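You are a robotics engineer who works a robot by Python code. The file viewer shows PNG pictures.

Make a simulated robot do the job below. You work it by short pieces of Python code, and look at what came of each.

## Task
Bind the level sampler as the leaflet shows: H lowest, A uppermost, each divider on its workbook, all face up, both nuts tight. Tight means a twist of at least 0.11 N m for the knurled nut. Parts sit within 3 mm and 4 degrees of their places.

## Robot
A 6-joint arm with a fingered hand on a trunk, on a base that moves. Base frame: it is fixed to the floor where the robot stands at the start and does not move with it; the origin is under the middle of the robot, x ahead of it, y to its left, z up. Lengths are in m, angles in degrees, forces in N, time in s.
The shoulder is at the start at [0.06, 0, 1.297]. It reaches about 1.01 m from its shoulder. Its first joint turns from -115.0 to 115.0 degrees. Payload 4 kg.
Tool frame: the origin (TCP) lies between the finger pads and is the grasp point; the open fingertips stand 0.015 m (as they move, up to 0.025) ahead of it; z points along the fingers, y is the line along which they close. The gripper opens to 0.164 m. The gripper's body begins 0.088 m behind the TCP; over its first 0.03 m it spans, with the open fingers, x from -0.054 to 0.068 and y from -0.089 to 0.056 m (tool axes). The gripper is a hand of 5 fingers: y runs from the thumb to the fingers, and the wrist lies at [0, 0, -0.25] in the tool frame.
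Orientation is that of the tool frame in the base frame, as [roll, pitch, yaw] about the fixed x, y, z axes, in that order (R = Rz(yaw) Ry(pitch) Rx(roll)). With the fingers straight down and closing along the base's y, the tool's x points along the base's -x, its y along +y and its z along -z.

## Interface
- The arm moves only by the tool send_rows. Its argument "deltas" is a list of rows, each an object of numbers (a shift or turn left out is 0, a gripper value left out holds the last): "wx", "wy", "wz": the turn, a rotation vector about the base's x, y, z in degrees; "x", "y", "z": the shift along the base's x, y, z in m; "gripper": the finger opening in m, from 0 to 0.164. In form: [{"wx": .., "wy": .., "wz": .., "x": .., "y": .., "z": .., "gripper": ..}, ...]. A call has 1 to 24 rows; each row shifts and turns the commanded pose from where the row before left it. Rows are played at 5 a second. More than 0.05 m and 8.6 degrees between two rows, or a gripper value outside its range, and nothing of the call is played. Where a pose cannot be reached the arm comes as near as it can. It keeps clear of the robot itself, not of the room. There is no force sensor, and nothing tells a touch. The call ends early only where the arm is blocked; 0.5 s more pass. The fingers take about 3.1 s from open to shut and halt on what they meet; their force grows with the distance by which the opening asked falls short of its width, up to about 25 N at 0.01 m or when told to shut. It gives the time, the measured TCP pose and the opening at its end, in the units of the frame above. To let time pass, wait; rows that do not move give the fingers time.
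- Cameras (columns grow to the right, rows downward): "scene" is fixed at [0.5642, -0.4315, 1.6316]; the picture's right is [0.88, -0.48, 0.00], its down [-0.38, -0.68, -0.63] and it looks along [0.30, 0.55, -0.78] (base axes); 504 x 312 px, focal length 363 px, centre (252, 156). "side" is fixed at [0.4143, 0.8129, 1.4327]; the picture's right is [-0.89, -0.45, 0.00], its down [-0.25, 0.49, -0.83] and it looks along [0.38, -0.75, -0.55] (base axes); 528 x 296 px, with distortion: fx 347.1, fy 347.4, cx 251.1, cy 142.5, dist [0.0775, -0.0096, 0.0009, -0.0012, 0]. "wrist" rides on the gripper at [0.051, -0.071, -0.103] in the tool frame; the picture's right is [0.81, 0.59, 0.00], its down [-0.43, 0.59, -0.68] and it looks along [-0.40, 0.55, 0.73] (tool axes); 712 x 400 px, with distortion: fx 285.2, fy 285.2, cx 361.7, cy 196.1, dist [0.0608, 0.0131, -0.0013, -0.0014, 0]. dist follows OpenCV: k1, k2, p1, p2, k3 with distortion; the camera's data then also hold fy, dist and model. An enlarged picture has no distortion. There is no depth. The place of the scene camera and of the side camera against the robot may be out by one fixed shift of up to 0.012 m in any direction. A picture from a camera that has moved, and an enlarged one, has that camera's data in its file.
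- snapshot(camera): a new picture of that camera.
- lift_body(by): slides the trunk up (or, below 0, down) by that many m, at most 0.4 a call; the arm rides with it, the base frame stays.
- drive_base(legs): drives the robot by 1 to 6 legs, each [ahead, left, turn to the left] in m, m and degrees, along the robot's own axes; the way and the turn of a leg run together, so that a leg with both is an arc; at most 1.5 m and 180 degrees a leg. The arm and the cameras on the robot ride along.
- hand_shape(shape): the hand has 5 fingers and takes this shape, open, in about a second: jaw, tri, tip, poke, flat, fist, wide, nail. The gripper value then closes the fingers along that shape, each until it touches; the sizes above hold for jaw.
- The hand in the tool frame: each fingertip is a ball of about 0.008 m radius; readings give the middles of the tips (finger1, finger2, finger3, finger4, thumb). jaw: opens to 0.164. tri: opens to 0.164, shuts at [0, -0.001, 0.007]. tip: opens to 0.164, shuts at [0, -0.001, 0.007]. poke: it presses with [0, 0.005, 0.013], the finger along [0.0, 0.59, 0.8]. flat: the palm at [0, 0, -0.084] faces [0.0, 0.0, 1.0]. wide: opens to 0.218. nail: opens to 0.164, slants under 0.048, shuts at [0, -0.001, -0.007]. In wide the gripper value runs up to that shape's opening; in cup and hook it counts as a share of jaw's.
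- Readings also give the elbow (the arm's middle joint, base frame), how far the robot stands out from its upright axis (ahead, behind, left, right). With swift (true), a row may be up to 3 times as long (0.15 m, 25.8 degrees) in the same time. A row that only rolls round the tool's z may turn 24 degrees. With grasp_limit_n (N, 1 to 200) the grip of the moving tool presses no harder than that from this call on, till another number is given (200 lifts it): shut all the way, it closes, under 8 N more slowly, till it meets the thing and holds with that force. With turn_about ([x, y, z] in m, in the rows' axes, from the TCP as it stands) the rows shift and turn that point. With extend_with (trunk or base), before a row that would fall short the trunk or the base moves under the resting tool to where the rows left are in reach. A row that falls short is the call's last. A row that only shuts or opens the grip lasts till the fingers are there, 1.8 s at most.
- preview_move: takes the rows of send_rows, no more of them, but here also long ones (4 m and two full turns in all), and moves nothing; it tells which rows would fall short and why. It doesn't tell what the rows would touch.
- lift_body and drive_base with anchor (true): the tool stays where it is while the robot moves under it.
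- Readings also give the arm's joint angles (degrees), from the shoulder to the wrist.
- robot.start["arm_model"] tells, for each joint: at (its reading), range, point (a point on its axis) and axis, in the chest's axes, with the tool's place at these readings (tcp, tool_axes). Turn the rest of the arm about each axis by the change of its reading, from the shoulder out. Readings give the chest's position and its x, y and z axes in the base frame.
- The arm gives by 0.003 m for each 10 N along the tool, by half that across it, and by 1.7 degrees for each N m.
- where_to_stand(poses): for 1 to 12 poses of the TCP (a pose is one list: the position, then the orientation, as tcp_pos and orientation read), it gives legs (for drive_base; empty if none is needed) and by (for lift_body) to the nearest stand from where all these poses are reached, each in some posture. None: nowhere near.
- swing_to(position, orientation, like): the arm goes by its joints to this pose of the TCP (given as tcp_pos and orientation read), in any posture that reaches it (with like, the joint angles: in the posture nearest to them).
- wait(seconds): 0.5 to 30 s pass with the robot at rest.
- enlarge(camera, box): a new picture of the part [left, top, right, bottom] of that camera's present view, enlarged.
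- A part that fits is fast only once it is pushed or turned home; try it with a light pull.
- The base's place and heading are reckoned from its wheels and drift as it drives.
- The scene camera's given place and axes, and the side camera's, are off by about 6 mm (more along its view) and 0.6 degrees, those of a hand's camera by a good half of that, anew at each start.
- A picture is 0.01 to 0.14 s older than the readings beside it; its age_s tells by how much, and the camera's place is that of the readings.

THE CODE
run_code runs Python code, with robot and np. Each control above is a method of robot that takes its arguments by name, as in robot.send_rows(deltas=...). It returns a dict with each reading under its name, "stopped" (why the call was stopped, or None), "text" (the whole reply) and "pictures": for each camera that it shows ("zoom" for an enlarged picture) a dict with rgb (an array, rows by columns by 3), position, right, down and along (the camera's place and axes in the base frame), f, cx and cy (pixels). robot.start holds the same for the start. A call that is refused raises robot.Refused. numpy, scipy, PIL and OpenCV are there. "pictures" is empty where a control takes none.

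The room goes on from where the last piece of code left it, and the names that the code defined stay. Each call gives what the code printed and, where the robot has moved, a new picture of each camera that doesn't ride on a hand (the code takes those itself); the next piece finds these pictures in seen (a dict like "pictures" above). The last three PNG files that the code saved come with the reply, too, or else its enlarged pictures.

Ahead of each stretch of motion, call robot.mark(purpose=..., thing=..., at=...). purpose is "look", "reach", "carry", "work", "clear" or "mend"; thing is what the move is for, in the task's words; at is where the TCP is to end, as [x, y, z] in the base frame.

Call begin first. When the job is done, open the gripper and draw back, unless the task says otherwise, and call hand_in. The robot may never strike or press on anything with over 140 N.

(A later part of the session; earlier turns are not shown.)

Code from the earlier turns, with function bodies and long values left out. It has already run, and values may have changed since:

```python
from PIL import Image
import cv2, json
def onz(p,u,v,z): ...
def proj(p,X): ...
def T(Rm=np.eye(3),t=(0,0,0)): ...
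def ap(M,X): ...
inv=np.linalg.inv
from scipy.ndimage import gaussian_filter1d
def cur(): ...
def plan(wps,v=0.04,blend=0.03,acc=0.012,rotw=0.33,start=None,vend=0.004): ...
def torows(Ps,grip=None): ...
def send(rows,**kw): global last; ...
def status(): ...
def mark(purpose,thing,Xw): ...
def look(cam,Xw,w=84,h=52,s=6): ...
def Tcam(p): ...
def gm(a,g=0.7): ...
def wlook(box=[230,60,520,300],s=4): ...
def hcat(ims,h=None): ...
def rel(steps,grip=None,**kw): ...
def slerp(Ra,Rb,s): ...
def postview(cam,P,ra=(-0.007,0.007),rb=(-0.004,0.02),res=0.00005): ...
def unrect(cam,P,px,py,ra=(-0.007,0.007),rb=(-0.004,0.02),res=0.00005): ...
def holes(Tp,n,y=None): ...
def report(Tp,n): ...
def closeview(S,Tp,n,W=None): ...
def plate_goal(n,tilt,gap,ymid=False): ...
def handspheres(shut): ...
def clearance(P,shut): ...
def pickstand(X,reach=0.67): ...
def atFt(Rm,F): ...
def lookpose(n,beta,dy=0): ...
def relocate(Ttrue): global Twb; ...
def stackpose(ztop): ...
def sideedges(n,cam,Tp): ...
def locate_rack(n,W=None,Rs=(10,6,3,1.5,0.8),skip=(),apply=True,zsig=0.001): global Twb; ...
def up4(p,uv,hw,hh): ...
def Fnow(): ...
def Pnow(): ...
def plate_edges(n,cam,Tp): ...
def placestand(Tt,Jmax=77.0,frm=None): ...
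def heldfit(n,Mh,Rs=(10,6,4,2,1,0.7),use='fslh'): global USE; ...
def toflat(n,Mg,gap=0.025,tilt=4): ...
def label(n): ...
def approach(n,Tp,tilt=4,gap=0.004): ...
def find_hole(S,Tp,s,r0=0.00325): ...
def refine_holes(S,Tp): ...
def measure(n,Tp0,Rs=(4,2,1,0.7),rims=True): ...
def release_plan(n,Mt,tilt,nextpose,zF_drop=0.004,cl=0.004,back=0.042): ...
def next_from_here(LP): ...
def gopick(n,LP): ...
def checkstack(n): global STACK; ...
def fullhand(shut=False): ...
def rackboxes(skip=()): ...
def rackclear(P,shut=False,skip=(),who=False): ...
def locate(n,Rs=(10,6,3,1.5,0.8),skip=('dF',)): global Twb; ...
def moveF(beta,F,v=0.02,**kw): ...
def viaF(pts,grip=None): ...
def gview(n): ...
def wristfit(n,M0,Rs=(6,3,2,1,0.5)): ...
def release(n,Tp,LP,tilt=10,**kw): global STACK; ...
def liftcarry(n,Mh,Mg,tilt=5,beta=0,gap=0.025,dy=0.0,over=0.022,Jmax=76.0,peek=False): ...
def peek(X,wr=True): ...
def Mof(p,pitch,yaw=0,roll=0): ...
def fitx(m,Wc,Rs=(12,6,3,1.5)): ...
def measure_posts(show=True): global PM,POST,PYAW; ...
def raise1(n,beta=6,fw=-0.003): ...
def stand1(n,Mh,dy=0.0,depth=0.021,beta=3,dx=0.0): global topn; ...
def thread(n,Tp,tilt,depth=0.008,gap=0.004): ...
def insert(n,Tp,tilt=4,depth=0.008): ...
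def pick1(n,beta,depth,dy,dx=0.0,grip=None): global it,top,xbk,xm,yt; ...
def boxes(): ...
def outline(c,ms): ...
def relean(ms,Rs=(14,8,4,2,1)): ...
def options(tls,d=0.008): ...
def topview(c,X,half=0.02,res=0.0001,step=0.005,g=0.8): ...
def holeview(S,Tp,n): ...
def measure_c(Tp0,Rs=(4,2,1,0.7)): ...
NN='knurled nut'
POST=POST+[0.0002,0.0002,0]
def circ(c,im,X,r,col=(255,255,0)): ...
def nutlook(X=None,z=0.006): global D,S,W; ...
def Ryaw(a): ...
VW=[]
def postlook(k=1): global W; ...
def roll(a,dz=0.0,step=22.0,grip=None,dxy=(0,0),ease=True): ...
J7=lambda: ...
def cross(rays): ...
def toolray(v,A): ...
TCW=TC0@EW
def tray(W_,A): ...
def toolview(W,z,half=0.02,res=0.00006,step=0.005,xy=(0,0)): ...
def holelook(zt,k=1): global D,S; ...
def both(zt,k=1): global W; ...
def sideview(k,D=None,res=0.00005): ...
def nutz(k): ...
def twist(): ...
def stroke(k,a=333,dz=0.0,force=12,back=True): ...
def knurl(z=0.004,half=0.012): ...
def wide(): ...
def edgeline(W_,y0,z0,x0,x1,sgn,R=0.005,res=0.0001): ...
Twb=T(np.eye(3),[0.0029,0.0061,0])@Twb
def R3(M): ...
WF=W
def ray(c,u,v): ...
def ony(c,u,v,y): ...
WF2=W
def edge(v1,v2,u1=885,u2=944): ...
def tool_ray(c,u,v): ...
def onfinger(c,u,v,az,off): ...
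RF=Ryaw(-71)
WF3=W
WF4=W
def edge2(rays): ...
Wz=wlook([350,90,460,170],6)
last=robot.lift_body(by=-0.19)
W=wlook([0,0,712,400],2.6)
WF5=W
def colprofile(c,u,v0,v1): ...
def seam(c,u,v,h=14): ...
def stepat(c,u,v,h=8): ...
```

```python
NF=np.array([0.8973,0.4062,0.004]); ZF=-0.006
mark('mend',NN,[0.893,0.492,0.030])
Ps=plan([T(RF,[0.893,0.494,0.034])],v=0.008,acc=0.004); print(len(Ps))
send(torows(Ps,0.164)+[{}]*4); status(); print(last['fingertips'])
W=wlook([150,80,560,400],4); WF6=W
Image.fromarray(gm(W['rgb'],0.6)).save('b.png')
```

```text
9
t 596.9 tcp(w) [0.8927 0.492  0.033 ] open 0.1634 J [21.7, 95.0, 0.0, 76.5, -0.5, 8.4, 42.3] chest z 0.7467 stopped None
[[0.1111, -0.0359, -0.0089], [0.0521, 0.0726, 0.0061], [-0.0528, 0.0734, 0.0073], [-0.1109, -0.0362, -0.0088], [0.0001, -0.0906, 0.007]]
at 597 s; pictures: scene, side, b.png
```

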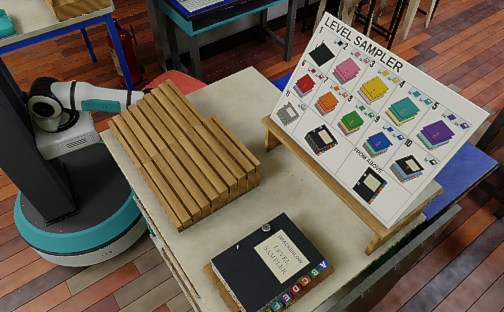

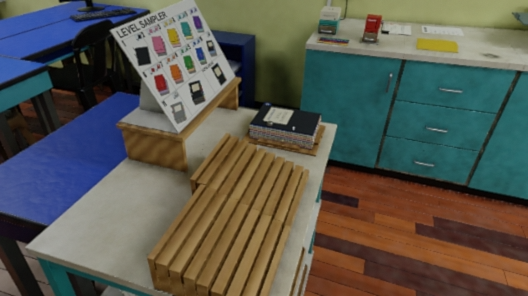

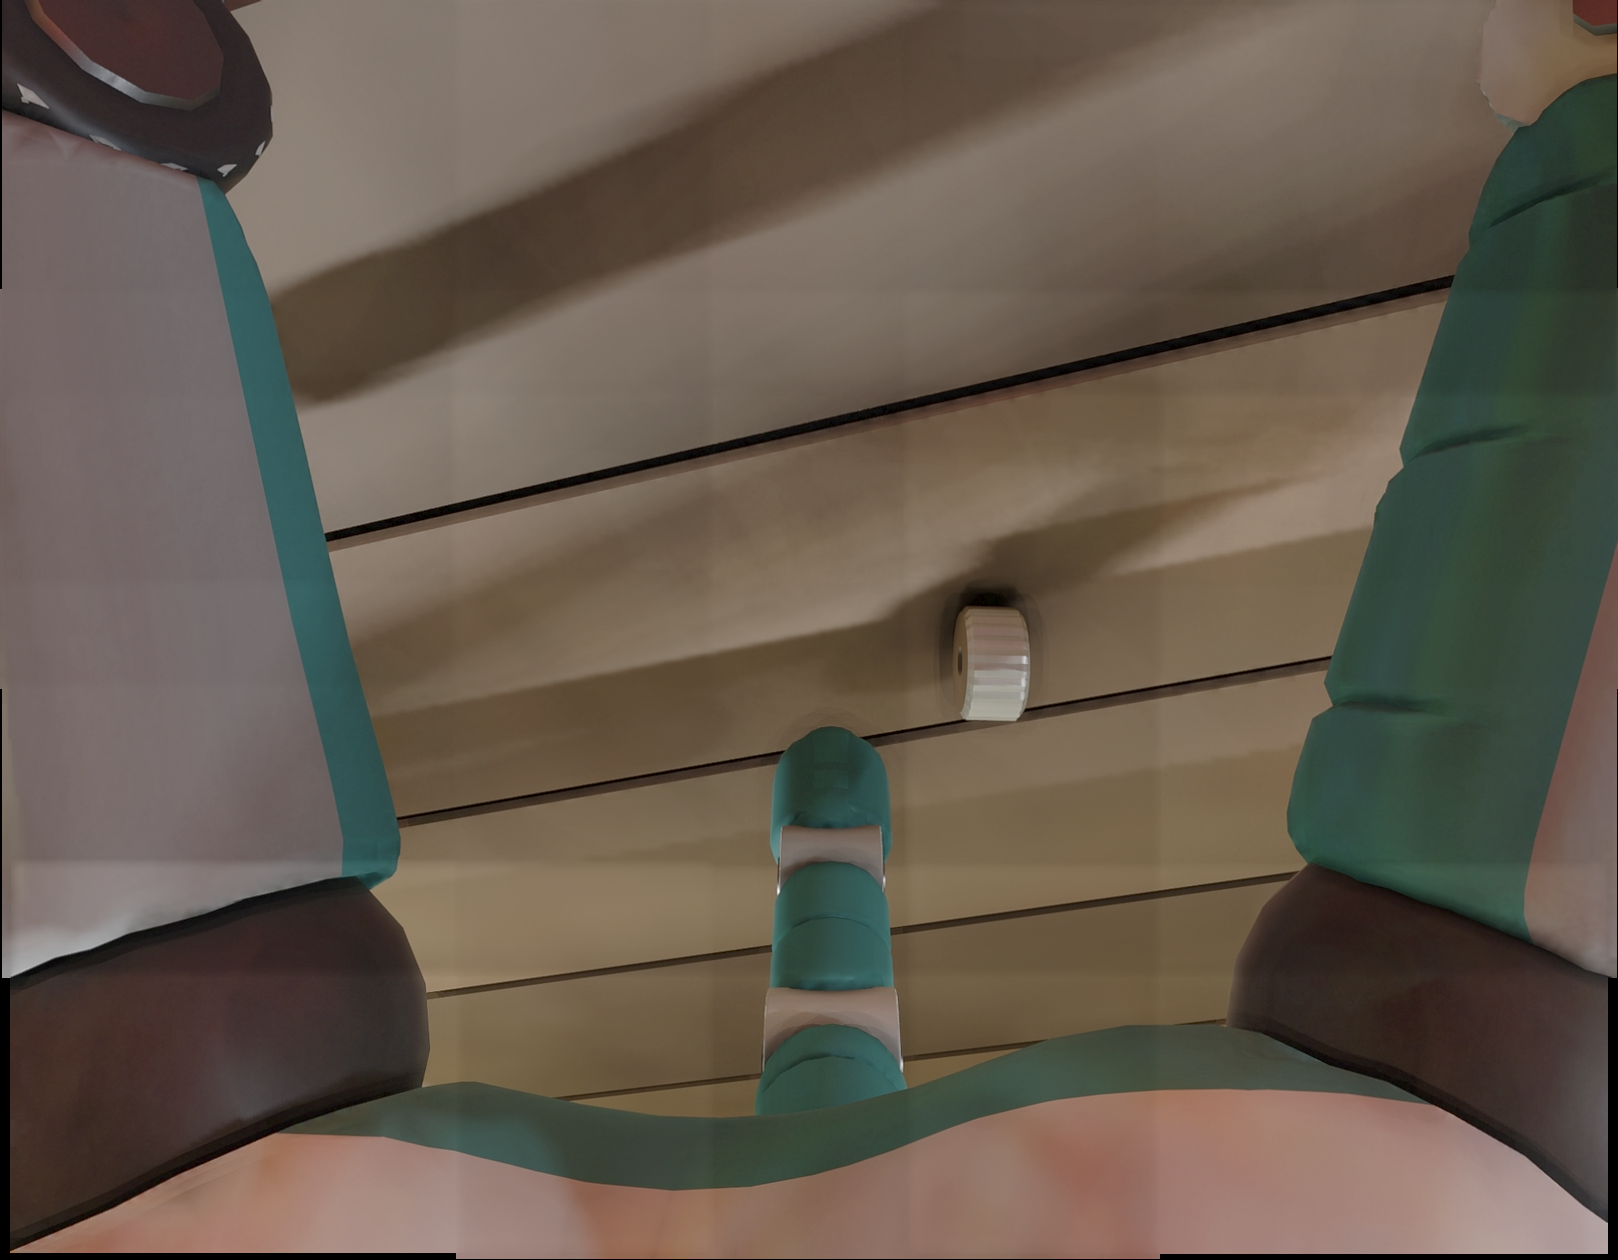

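```python
print('nut',cross([ray(WF4,1019,281),ray(WF6,994,663)]),cross([ray(WF3,758,72),ray(WF4,1019,281),ray(WF6,994,663)]))
for z in (0.002,0.004,0.006,0.008): print(z,onz(WF6,994,663,z).round(4))
print('seams',edge2([ray(WF4,1100,136),ray(WF5,1100,377),ray(WF6,1000,seam(WF6,1000,384))]),edge2([ray(WF4,1100,305),ray(WF5,975,600),ray(WF6,1100,seam(WF6,1100,697))]))
t=np.array(last['fingertips']); print([ap(cur(),x).round(4) for x in t]); print(cur().round(4))
Image.fromarray(topview(WF6,np.array([0.8973,0.4062,0.004]),0.04,0.0001,0.01)).save('a.png')
```

```text
nut (array([0.8978, 0.4076, 0.0069]), [0.62, 0.62]) (array([0.8978, 0.4068, 0.0062]), [0.35, 0.83, 0.51])
0.002 [0.8976 0.4009 0.002 ]
0.004 [0.8979 0.4036 0.004 ]
0.006 [0.8982 0.4062 0.006 ]
0.008 [0.8985 0.4088 0.008 ]
seams (array([ 0.4629, -0.0044]), array([ 0.1, -0.4,  0.4])) (array([ 0.3755, -0.0041]), array([ 0.1, -0.3,  0.2]))
[array([0.9859, 0.5624, 0.0416]), array([0.9658, 0.4406, 0.0269]), array([0.8669, 0.4054, 0.0259]), array([0.7761, 0.4899, 0.0419]), array([0.8631, 0.5776, 0.0258])]
[[ 0.9446  0.3283 -0.0011  0.8927]
 [ 0.3283 -0.9446 -0.0022  0.492 ]
 [-0.0017  0.0017 -1.      0.033 ]
 [ 0.      0.      0.      1.    ]]
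at 597 s; pictures: a.png
```

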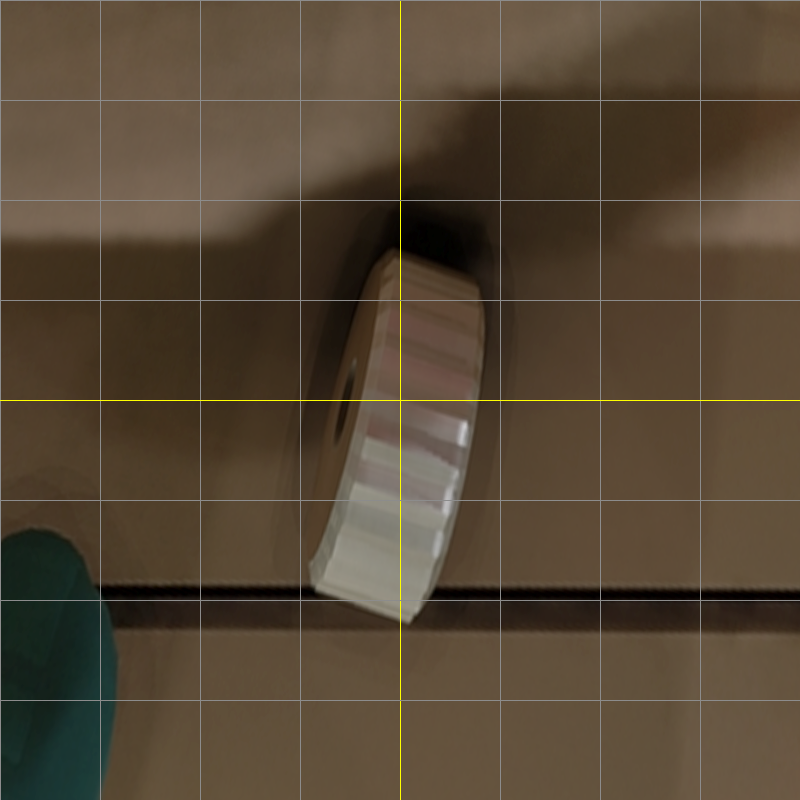

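```python
NF=np.array([0.898,0.4063,0.006]); ZF=-0.004
mark('mend',NN,[0.9173,0.4745,0.0145])
Ps=plan([T(RF,[0.893,0.491,0.0148]),T(RF,[0.897,0.4745,0.0145]),T(RF,[0.9173,0.4745,0.0145])],v=[0.006,0.004,0.004],acc=0.003,blend=0.004,vend=0.002); print(len(Ps))
send(torows(Ps)); status(); t=np.array(last['fingertips']); print(t,[ap(cur(),x).round(4) for x in t])
W=wlook([250,160,470,380],4); WF7=W
Image.fromarray(gm(W['rgb'],0.6)).save('b.png')
```

```text
15
t 600.1 tcp(w) [0.9177 0.476  0.0141] open 0.1633 J [22.3, 99.9, 0.0, 66.3, 1.5, 13.7, 39.7] chest z 0.7468 stopped None
[[ 0.1112 -0.0363 -0.0109]
 [ 0.0521  0.0726  0.0061]
 [-0.0532  0.0731  0.0063]
 [-0.1109 -0.0362 -0.0088]
 [ 0.0001 -0.0906  0.007 ]] [array([1.011 , 0.5464, 0.0255]), array([0.9906, 0.4243, 0.0079]), array([0.8911, 0.3896, 0.0074]), array([0.801 , 0.4742, 0.0226]), array([0.8883, 0.5618, 0.0074])]
at 600 s; pictures: scene, side, b.png
```

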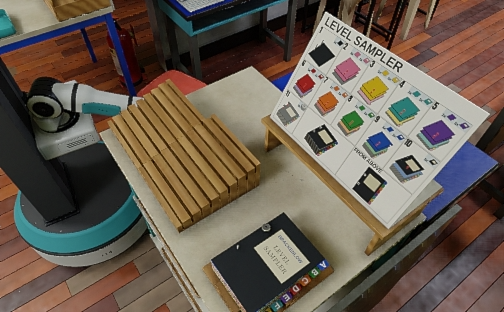

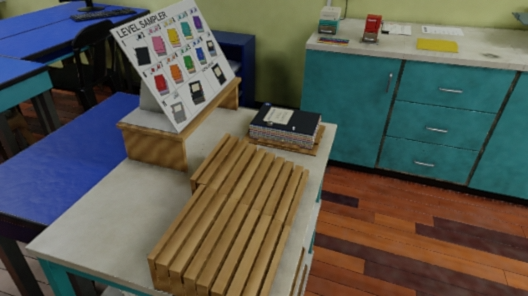

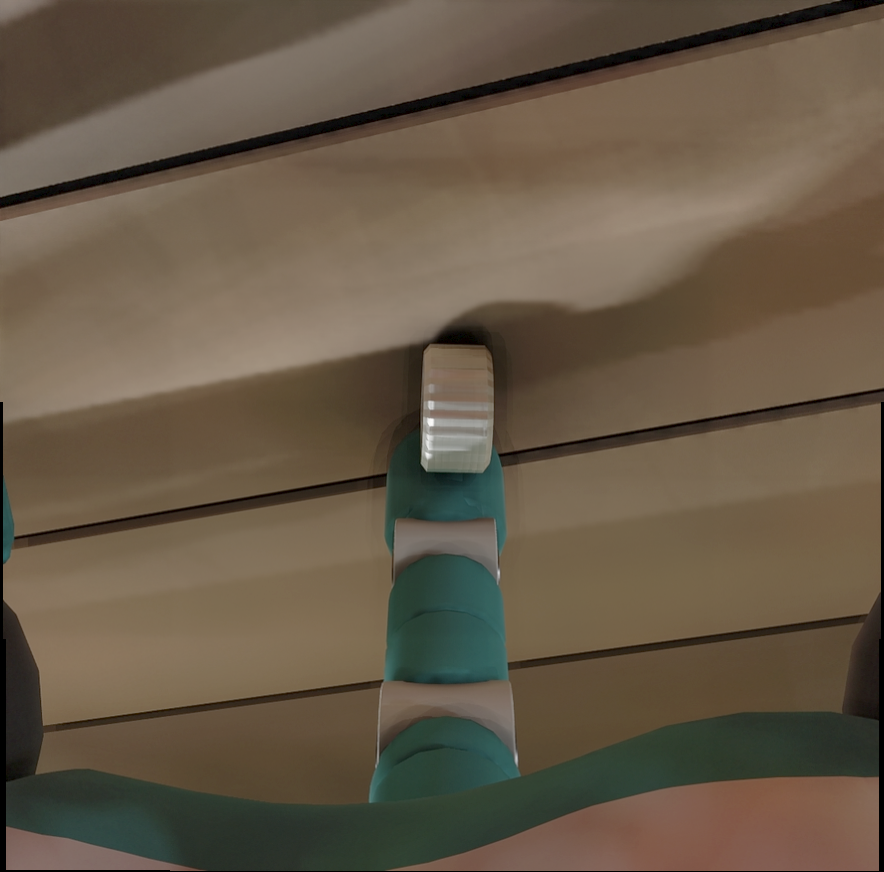

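```python
mark('mend',NN,[0.9223,0.484,0.0145])
n=14; gs=np.linspace(0.164,0.104,n+1)[1:]
rel([(0.005/n,0.009/n,0)]*n,grip={i:g for i,g in enumerate(gs)},grasp_limit_n=5); status(); t=np.array(last['fingertips']); print(t)
W=wlook([220,100,500,380],4); WF8=W
Image.fromarray(gm(W['rgb'],0.6)).save('b.png')
```

```text
t 604.3 tcp(w) [0.9225 0.4852 0.0153] open 0.1507 J [21.0, 99.6, 0.0, 66.6, 1.4, 13.8, 41.0] chest z 0.7468 stopped None
[[ 0.0971 -0.0307  0.0028]
 [ 0.0473  0.063   0.0092]
 [-0.0472  0.0652  0.0063]
 [-0.0926 -0.0294  0.0025]
 [ 0.0002 -0.077   0.008 ]]
at 604 s; pictures: scene, side, b.png
```

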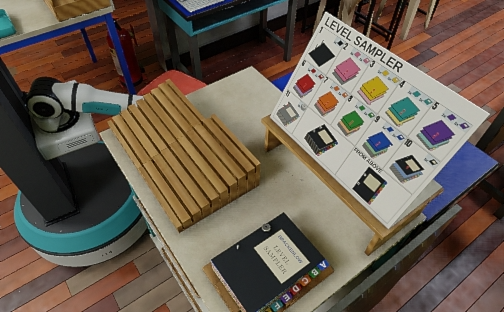

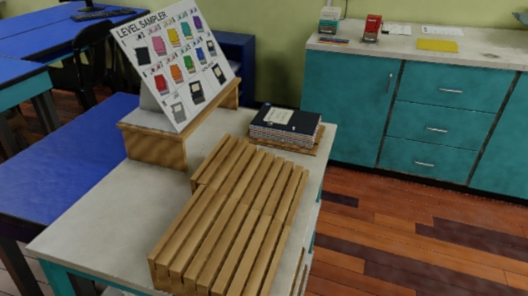

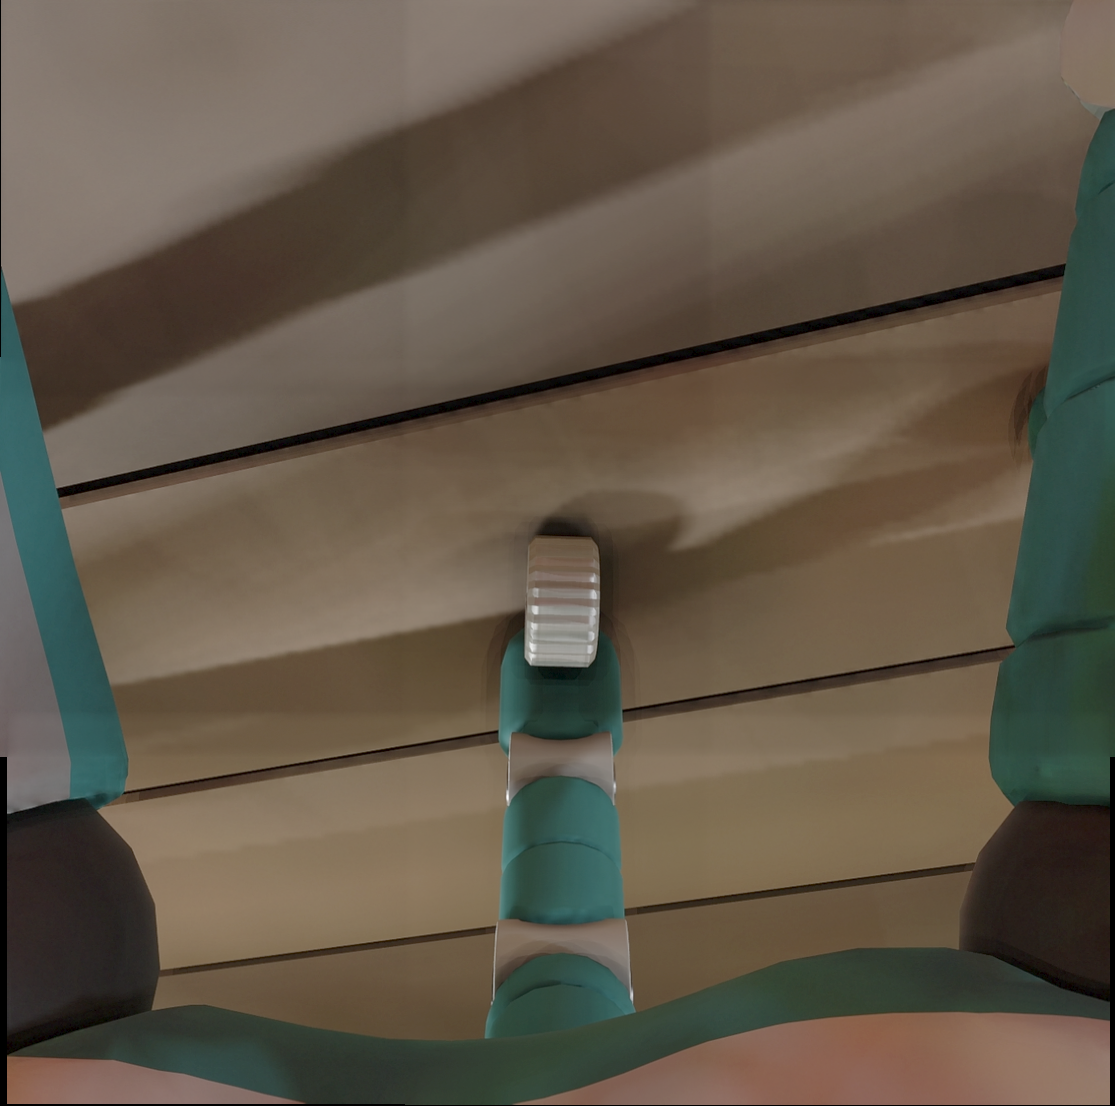

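```python
print(onz(WF8,563,601,0.006).round(4))
r=robot.snapshot(camera='wrist'); print({k:v for k,v in r.items() if k not in('pictures',)})
last=robot.wait(seconds=0.5); status(); print(np.array(last['fingertips']))
W=wlook([0,0,712,400],2.0)
Image.fromarray(gm(W['rgb'],0.6)).save('b.png')
```

```text
[0.9043 0.4258 0.006 ]
{'stopped': None, 'text': 'taken', 'taken': ''}
t 604.9 tcp(w) [0.9228 0.4854 0.0155] open 0.1513 J [20.9, 99.6, 0.0, 66.7, 1.1, 13.5, 41.4] chest z 0.7468 stopped None
[[ 0.0971 -0.0307  0.0028]
 [ 0.0473  0.063   0.0092]
 [-0.0478  0.0639  0.0075]
 [-0.0926 -0.0294  0.0025]
 [ 0.0002 -0.077   0.008 ]]
at 605 s; pictures: scene, side, b.png
```

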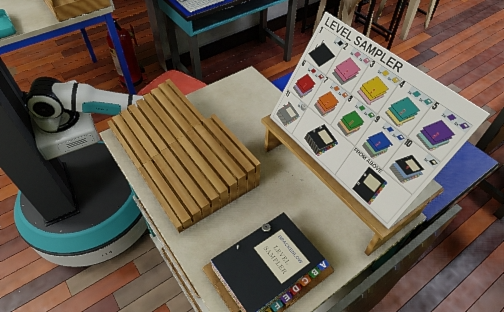

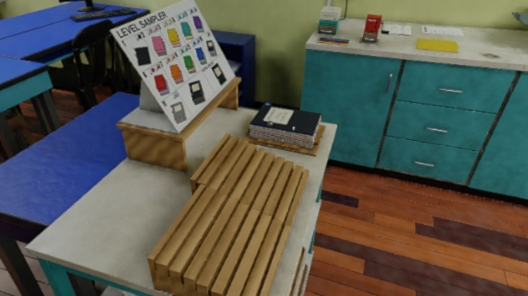

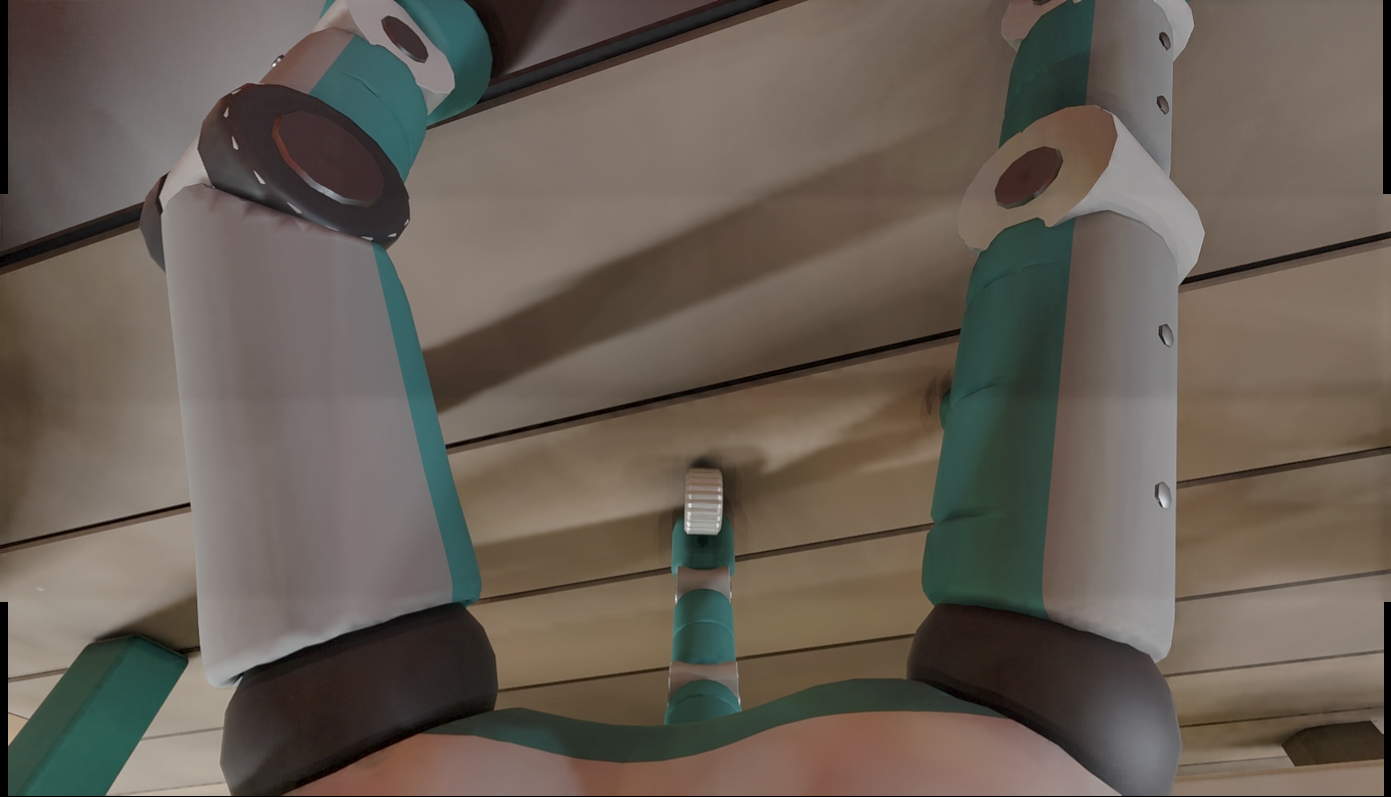

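```python
mark('mend',NN,[0.9223,0.484,0.018])
send([dict(gripper=0.156,z=0.0015),dict(z=0.0015)]); status(); print(np.array(last['fingertips']))
gs=np.arange(0.150,0.113,-0.006)
send([dict(gripper=float(g)) for g in gs],grasp_limit_n=10); status(); print(np.array(last['fingertips']))
W=wlook([220,100,500,380],3); WF8=W
Image.fromarray(gm(W['rgb'],0.6)).save('b.png')
```

```text
t 605.8 tcp(w) [0.9223 0.486  0.0172] open 0.1541 J [21.0, 99.4, 0.0, 66.9, 1.7, 13.6, 40.9] chest z 0.7467 stopped None
[[ 0.1078 -0.0356 -0.0076]
 [ 0.0496  0.0691  0.0064]
 [-0.0503  0.0702  0.0069]
 [-0.1115 -0.0367 -0.0115]
 [-0.0001 -0.0864  0.0069]]
t 609.7 tcp(w) [0.9223 0.4859 0.0172] open 0.1146 J [21.0, 99.4, 0.0, 66.9, 1.7, 13.7, 40.8] chest z 0.7468 stopped None
[[ 0.1105 -0.0364 -0.0082]
 [ 0.0382  0.0522  0.0055]
 [-0.0378  0.0532  0.0074]
 [-0.1119 -0.0356 -0.0101]
 [ 0.0008 -0.0659  0.0072]]
at 610 s; pictures: scene, side, b.png
```

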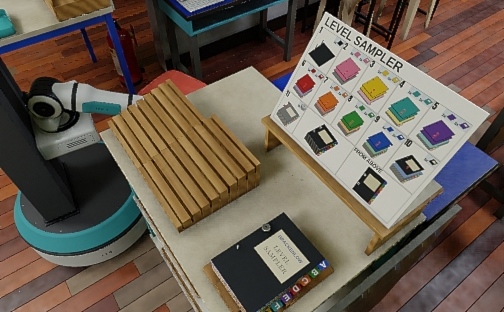

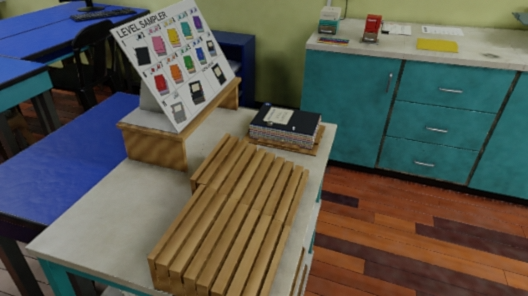

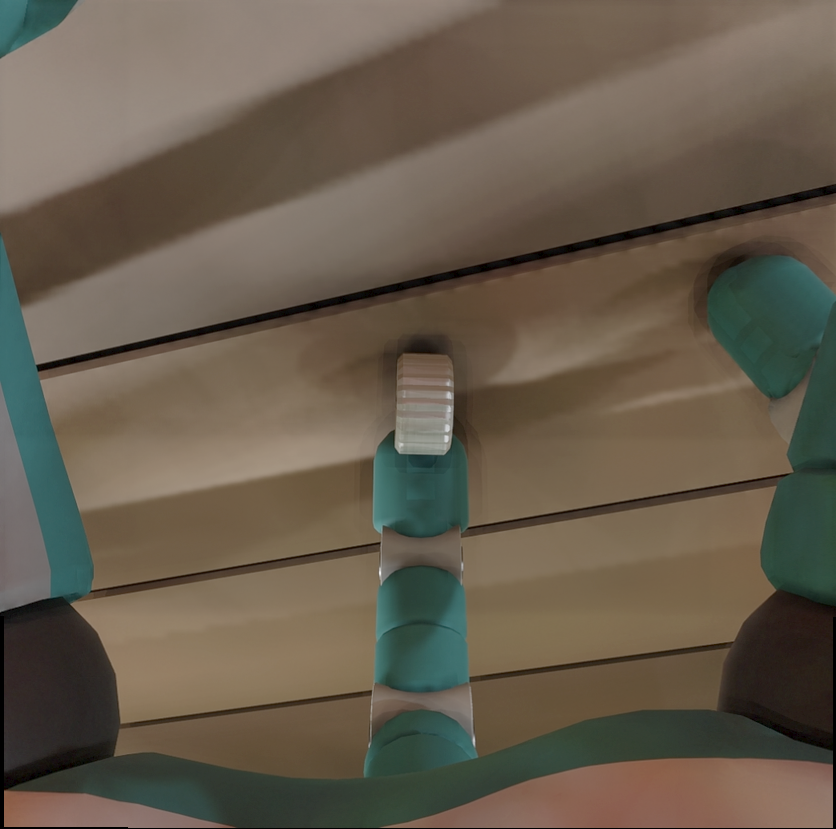

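```python
print(onz(WF8,425,404,0.006).round(4))
n=9; gs=np.linspace(0.114,0.057,n+1)[1:]
send([dict(gripper=float(g)) for g in gs]); status(); t=np.array(last['fingertips']); print(t,[ap(cur(),x).round(4) for x in t])
W=wlook([260,100,480,300],4); WF9=W
Image.fromarray(gm(W['rgb'],0.6)).save('b.png')
```

```text
[0.9095 0.4392 0.006 ]
t 615.0 tcp(w) [0.9223 0.486  0.0172] open 0.0591 J [21.0, 99.4, 0.0, 66.9, 1.7, 13.7, 40.8] chest z 0.7468 stopped None
[[ 0.1125 -0.0359 -0.0102]
 [ 0.022   0.0301 -0.0006]
 [-0.0223  0.0304 -0.0002]
 [-0.1096 -0.0362 -0.0082]
 [ 0.0001 -0.0359 -0.002 ]] [array([1.0169, 0.5566, 0.0281]), array([0.9529, 0.4647, 0.0178]), array([0.9112, 0.45  , 0.0172]), array([0.8069, 0.4844, 0.025 ]), array([0.9107, 0.5199, 0.0193])]
at 615 s; pictures: scene, side, b.png
```

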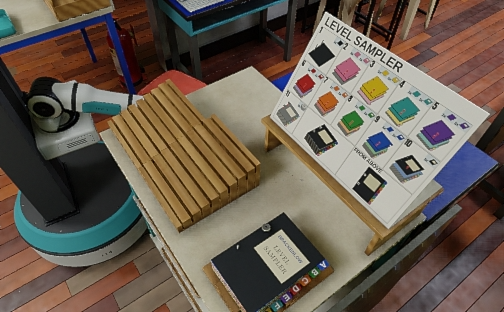

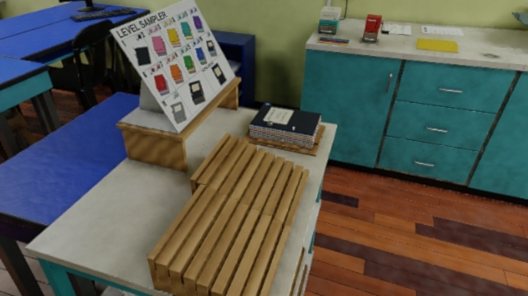

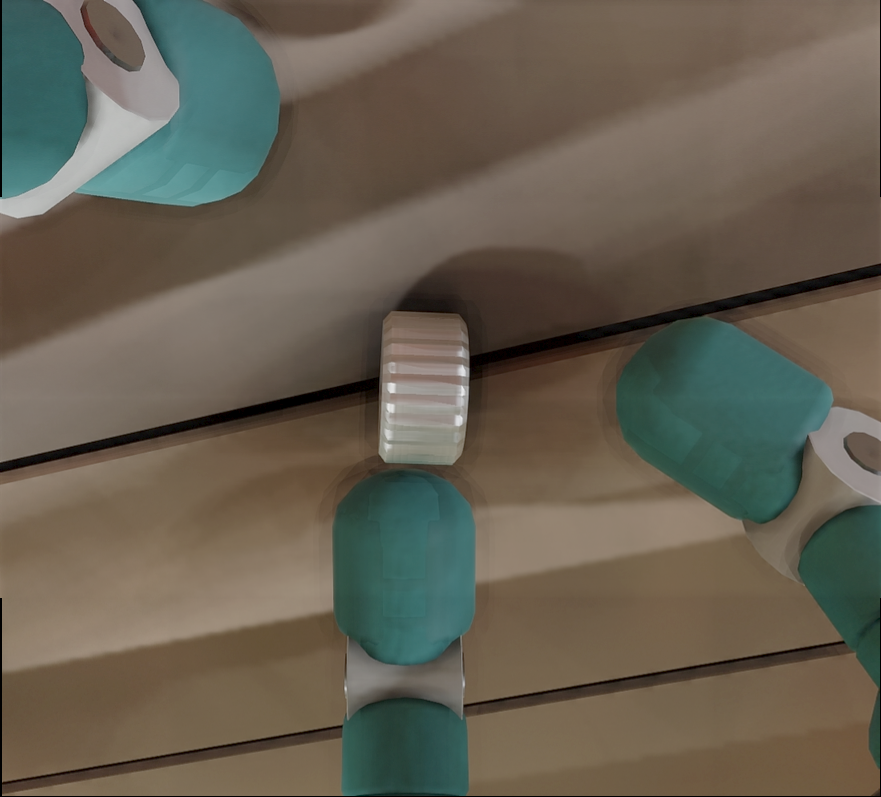

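```python
Xn=onz(WF9,424,388,0.006); print(Xn.round(4),ap(inv(cur()),Xn).round(4))
ea=np.array([0.956,-0.292,0]); eb=np.array([-0.292,-0.956,0]); ez=np.array([0,0,1.0]); c=cur(); p0=c[:3,3]; Rc=c[:3,:3]
p1=p0+0.006*eb-0.004*ea-0.002*ez; p2=p0+0.009*eb-0.017*ea-0.005*ez; p3=p2-0.015*ea+0.0055*ez
mark('mend',NN,p3)
Ps=plan([T(Rc,p1),T(Rc,p2),T(Rc,p3)],v=[0.004,0.004,0.0025],acc=0.003,blend=0.002,vend=0.002); print(len(Ps))
send(torows(Ps)); status()
W=wlook([260,100,480,300],4); WF10=W
Image.fromarray(gm(W['rgb'],0.6)).save('b.png')
```

```text
[0.9205 0.4695 0.006 ] [-0.0071  0.0151  0.0111]
13
t 617.7 tcp(w) [0.8908 0.486  0.0166] open 0.057 J [22.9, 97.7, 0.0, 73.2, 2.6, 9.0, 38.0] chest z 0.7468 stopped None
at 618 s; pictures: scene, side, b.png
```

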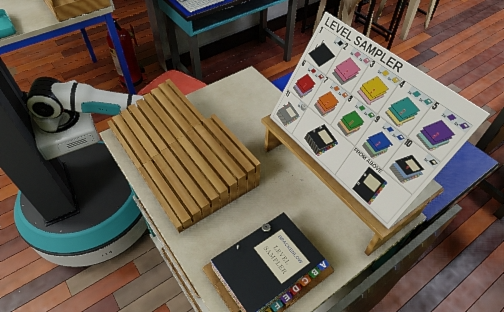

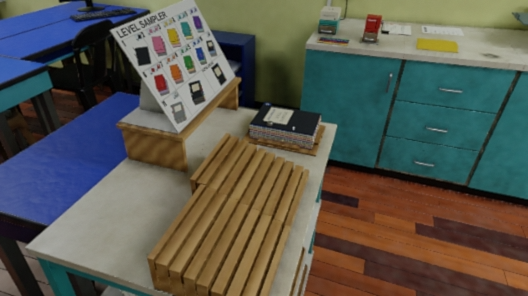

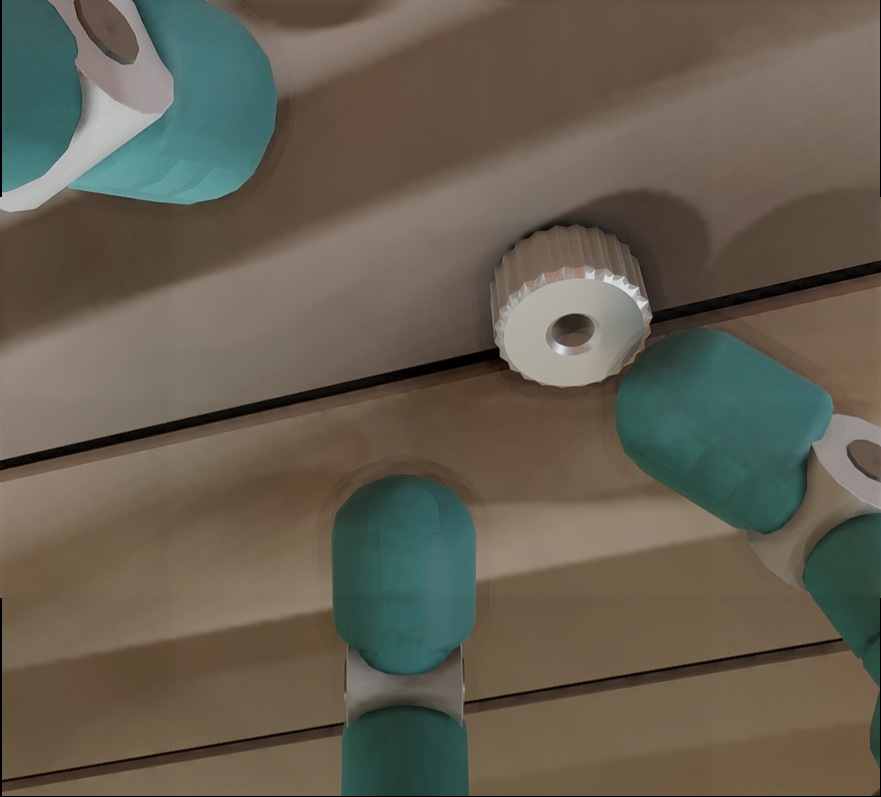

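```python
W=wlook([360,140,450,210],6)
Xn=onz(WF10,572,332,0.008); print(Xn.round(4),ap(inv(cur()),Xn).round(4)); print(np.array(last['fingertips']))
S=look('scene',POST[1],42,26)
Image.fromarray(hcat([topview(W,Xn,0.014,0.00005,0.002),toolview(VW[1][1],0.006,0.014,0.00005,0.002),gm(S['rgb'],0.7)],560)).save('a.png')
```

```text
[0.9087 0.4757 0.008 ] [0.0135 0.0156 0.0086]
[[ 0.1127 -0.037  -0.0106]
 [ 0.0215  0.0301 -0.0019]
 [-0.021   0.0294 -0.0021]
 [-0.1107 -0.0366 -0.009 ]
 [ 0.0001 -0.0359 -0.002 ]]
at 618 s; pictures: none, as the robot has not moved
```

View /workdir/runs/start0/a.png

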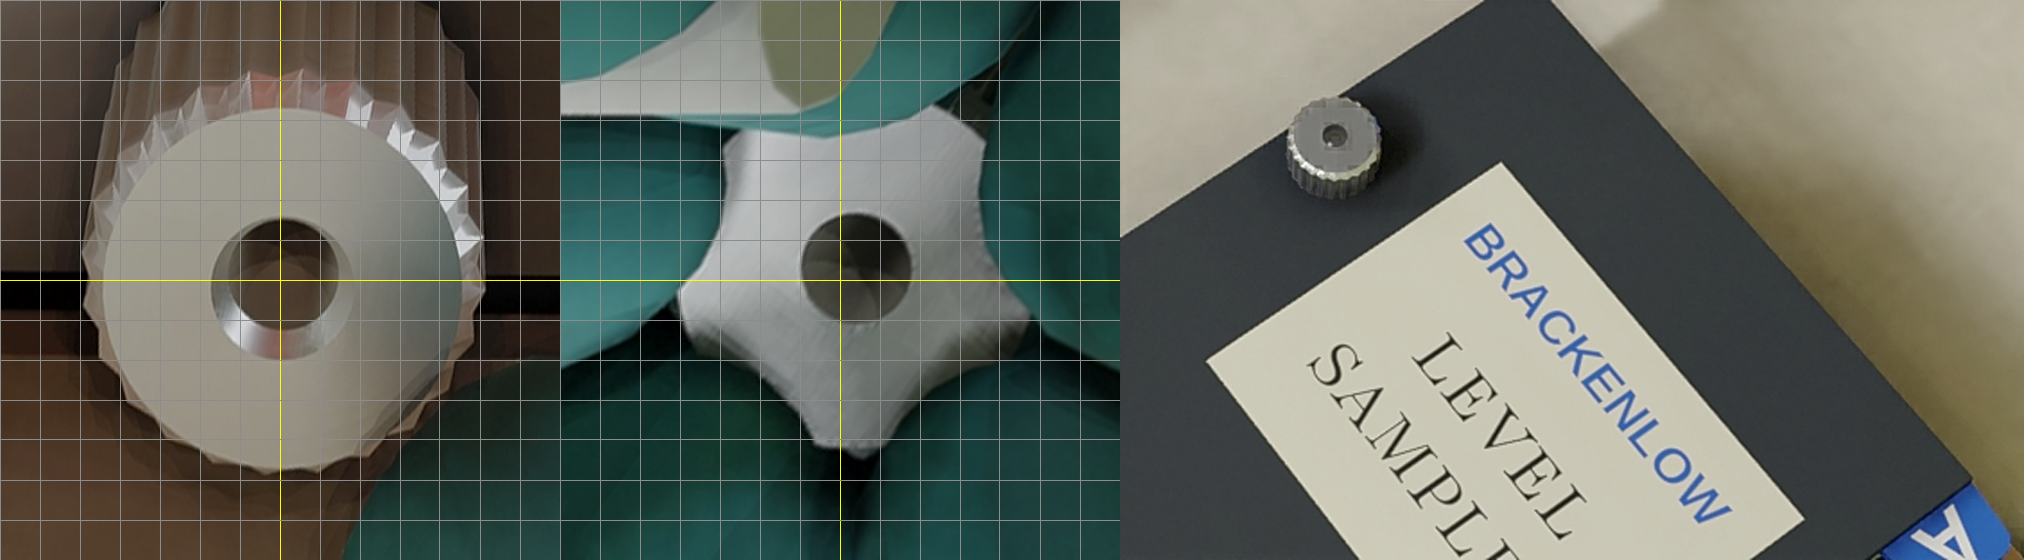

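```python
ed=np.array([-0.819,0.574,0]); el=np.array([0.574,0.819,0]); c=cur(); p0=c[:3,3]; Rc=c[:3,:3]
p1=p0-0.0040*ed+0.0018*el-0.003*ez; p2=p1-0.0095*ez
mark('mend',NN,p2+0.022*ed+0.015*ez)
Ps=plan([T(Rc,p1),T(Rc,p2)],v=0.004,acc=0.003,blend=0.002,vend=0.0015); print(len(Ps))
send(torows(Ps)); status()
W=wlook([300,110,480,260],5); WF11=W
Image.fromarray(gm(W['rgb'],0.6)).save('b.png'); print(np.array(last['fingertips']))
```

```text
6
t 618.8 tcp(w) [0.896  0.4846 0.0069] open 0.0572 J [22.8, 99.9, 0.0, 69.7, 2.3, 10.3, 38.5] chest z 0.7469 stopped None
[[ 0.1127 -0.037  -0.0106]
 [ 0.0215  0.0301 -0.0019]
 [-0.021   0.0294 -0.0021]
 [-0.1107 -0.0366 -0.009 ]
 [ 0.0001 -0.0359 -0.002 ]]
at 619 s; pictures: scene, side, b.png
```

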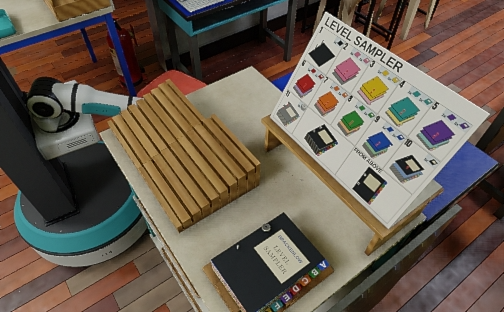

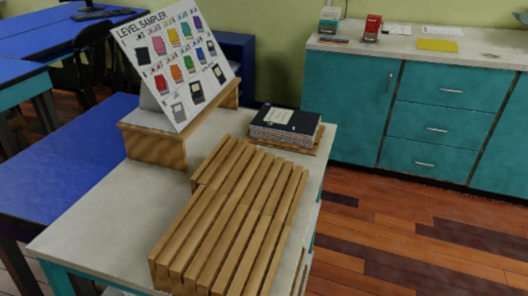

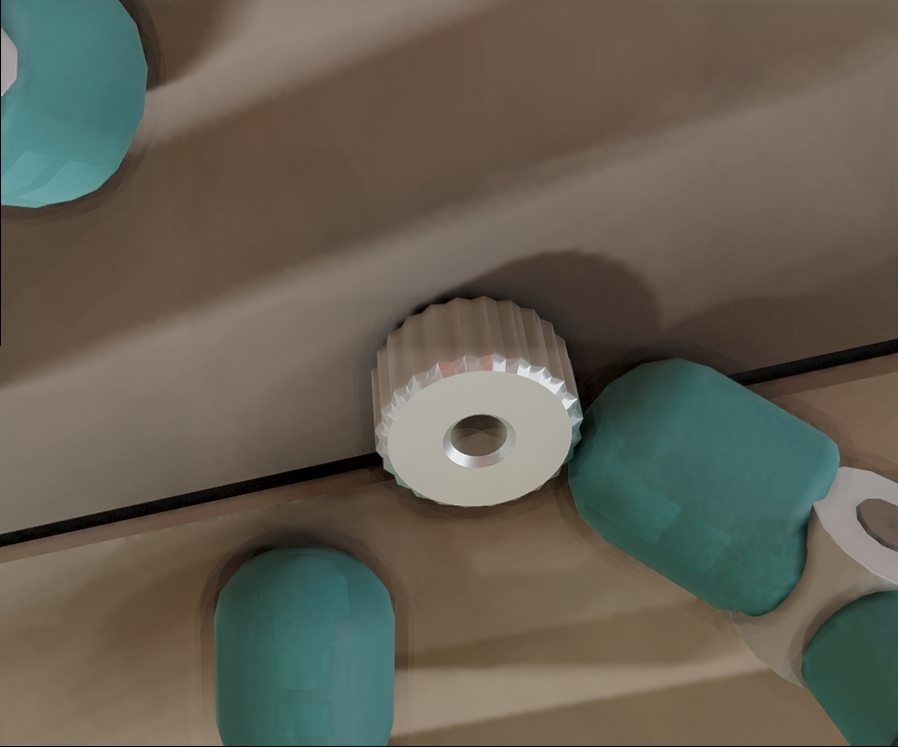

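```python
print('seam y at floor',[onz(WF11,150,seam(WF11,150,512),z)[1].round(4) for z in (-0.0044,)],[onz(WF10,150,seam(WF10,150,432),-0.0044)[1].round(4)])
Image.fromarray(np.hstack([toolview(WF10,0.0086,0.014,0.00004,0.002,xy=(0.0135,0.016)),toolview(WF11,-0.001,0.014,0.00004,0.002,xy=(0.010,0.012))])).save('a.png')
```

```text
seam y at floor [np.float64(0.4617)] [np.float64(0.4646)]
at 619 s; pictures: a.png
```

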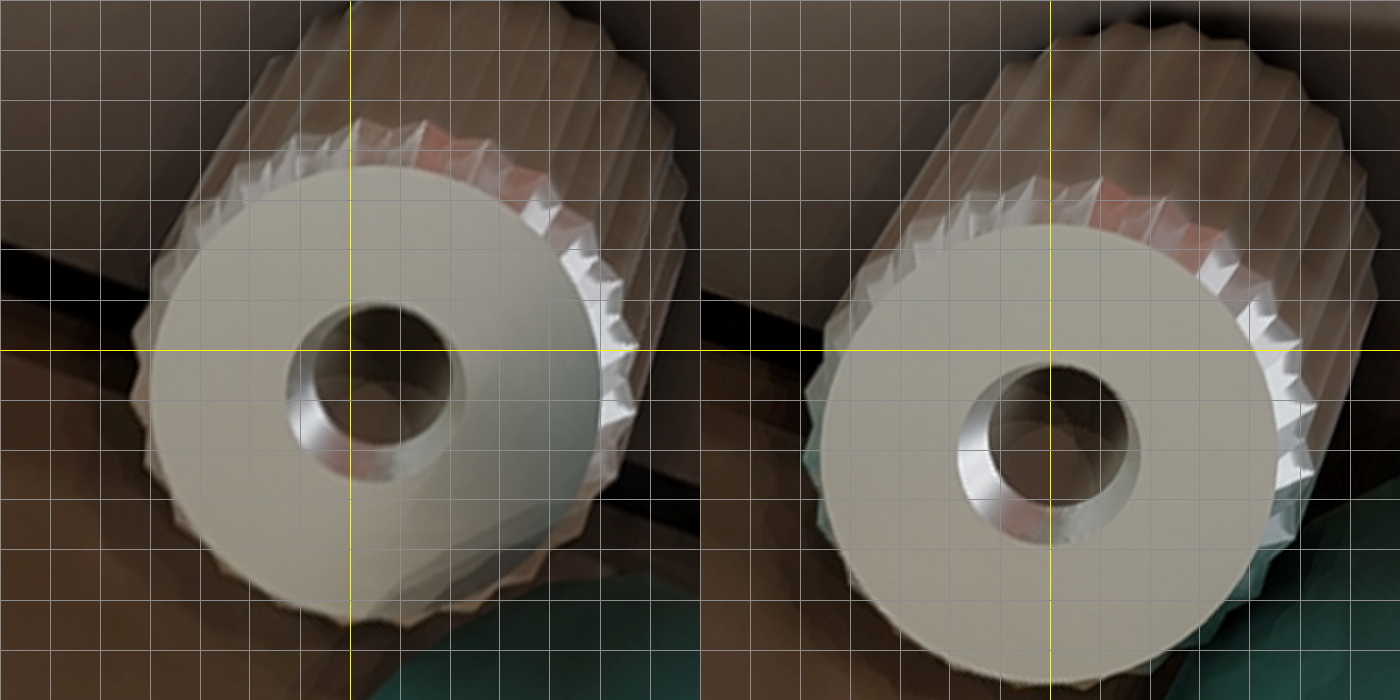

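```python
pts=np.array([(0,0),(0,0.0028),(0.0015,0.0033),(0.0030,0.0048),(0.0045,0.0066),(0.0062,0.0085),(0.008,0.0104),(0.010,0.0123),(0.012,0.014),(0.014,0.0155),(0.0165,0.0168),(0.019,0.0178),(0.021,0.0183)])
rel([d_*ed+z_*ez for d_,z_ in np.diff(pts,axis=0)]); status()
W=wlook([300,110,480,260],5); WF12=W
Image.fromarray(gm(W['rgb'],0.6)).save('b.png'); print(np.array(last['fingertips']))
```

```text
t 621.6 tcp(w) [0.8772 0.4976 0.0237] open 0.0571 J [22.5, 95.9, 0.0, 77.9, 3.7, 6.2, 37.3] chest z 0.7468 stopped None
[[ 0.1127 -0.037  -0.0106]
 [ 0.0215  0.0301 -0.0019]
 [-0.022   0.0301 -0.0018]
 [-0.1107 -0.0366 -0.009 ]
 [ 0.0001 -0.0359 -0.002 ]]
at 622 s; pictures: scene, side, b.png
```

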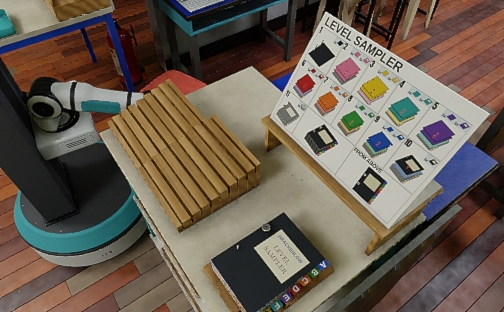

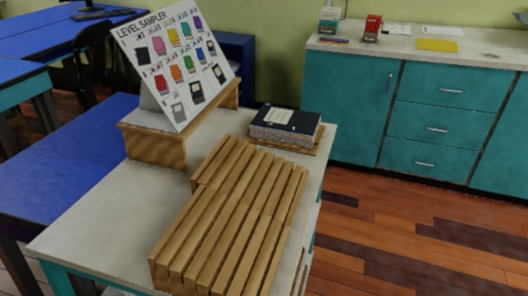

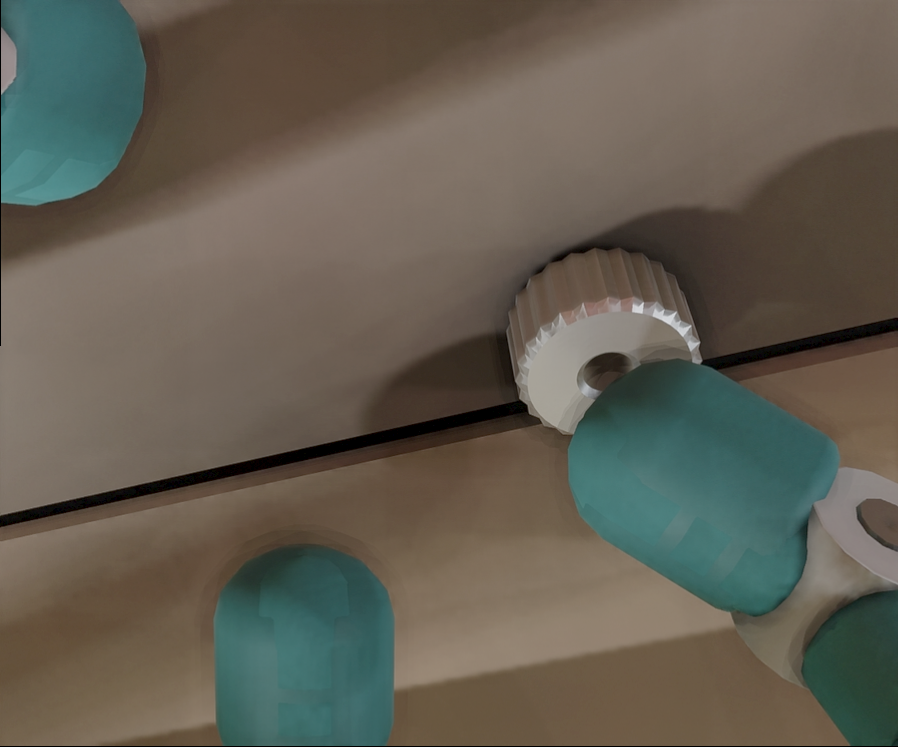

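```python
M=Tcam(WF12)@inv(TCW)
im=gm(WF12['rgb'],0.6).copy()
for t in np.array(last['fingertips'])[[1,2,4]]:
    X=ap(M,t); uv=proj(WF12,X); dist=np.dot(X-WF12['position'],WF12['along']); print(uv.round(0),0.008/dist*WF12['f'])
    cv2.circle(im,tuple(int(a) for a in uv),int(0.008/dist*WF12['f']),(255,255,0),1)
for z in (0.013,0.016): p,d=tool_ray(WF12,607,376); print(z,(p+d*(z-p[2])/d[2]).round(4))
print(onz(WF12,607,376,0.008).round(4),onz(WF11,479,440,0.008).round(4)); print(TCW[:3,3], M[:3,3], cur()[:3,3])
Image.fromarray(hcat([im,toolview(WF12,0.015,0.014,0.00004,0.002,xy=(0.026,0.026))],700)).save('a.png')
```

```text
[650. 479.] 79.04867210328379
[303. 640.] 70.59206016529035
[ 43. 127.] 97.95208347329255
0.013 [0.0204 0.0281 0.013 ]
0.016 [0.0196 0.0307 0.016 ]
[0.904  0.4748 0.008 ] [0.9091 0.4727 0.008 ]
[ 0.0529 -0.0723 -0.1044] [0.8755 0.4969 0.0237] [0.8772 0.4976 0.0237]
at 622 s; pictures: a.png
```

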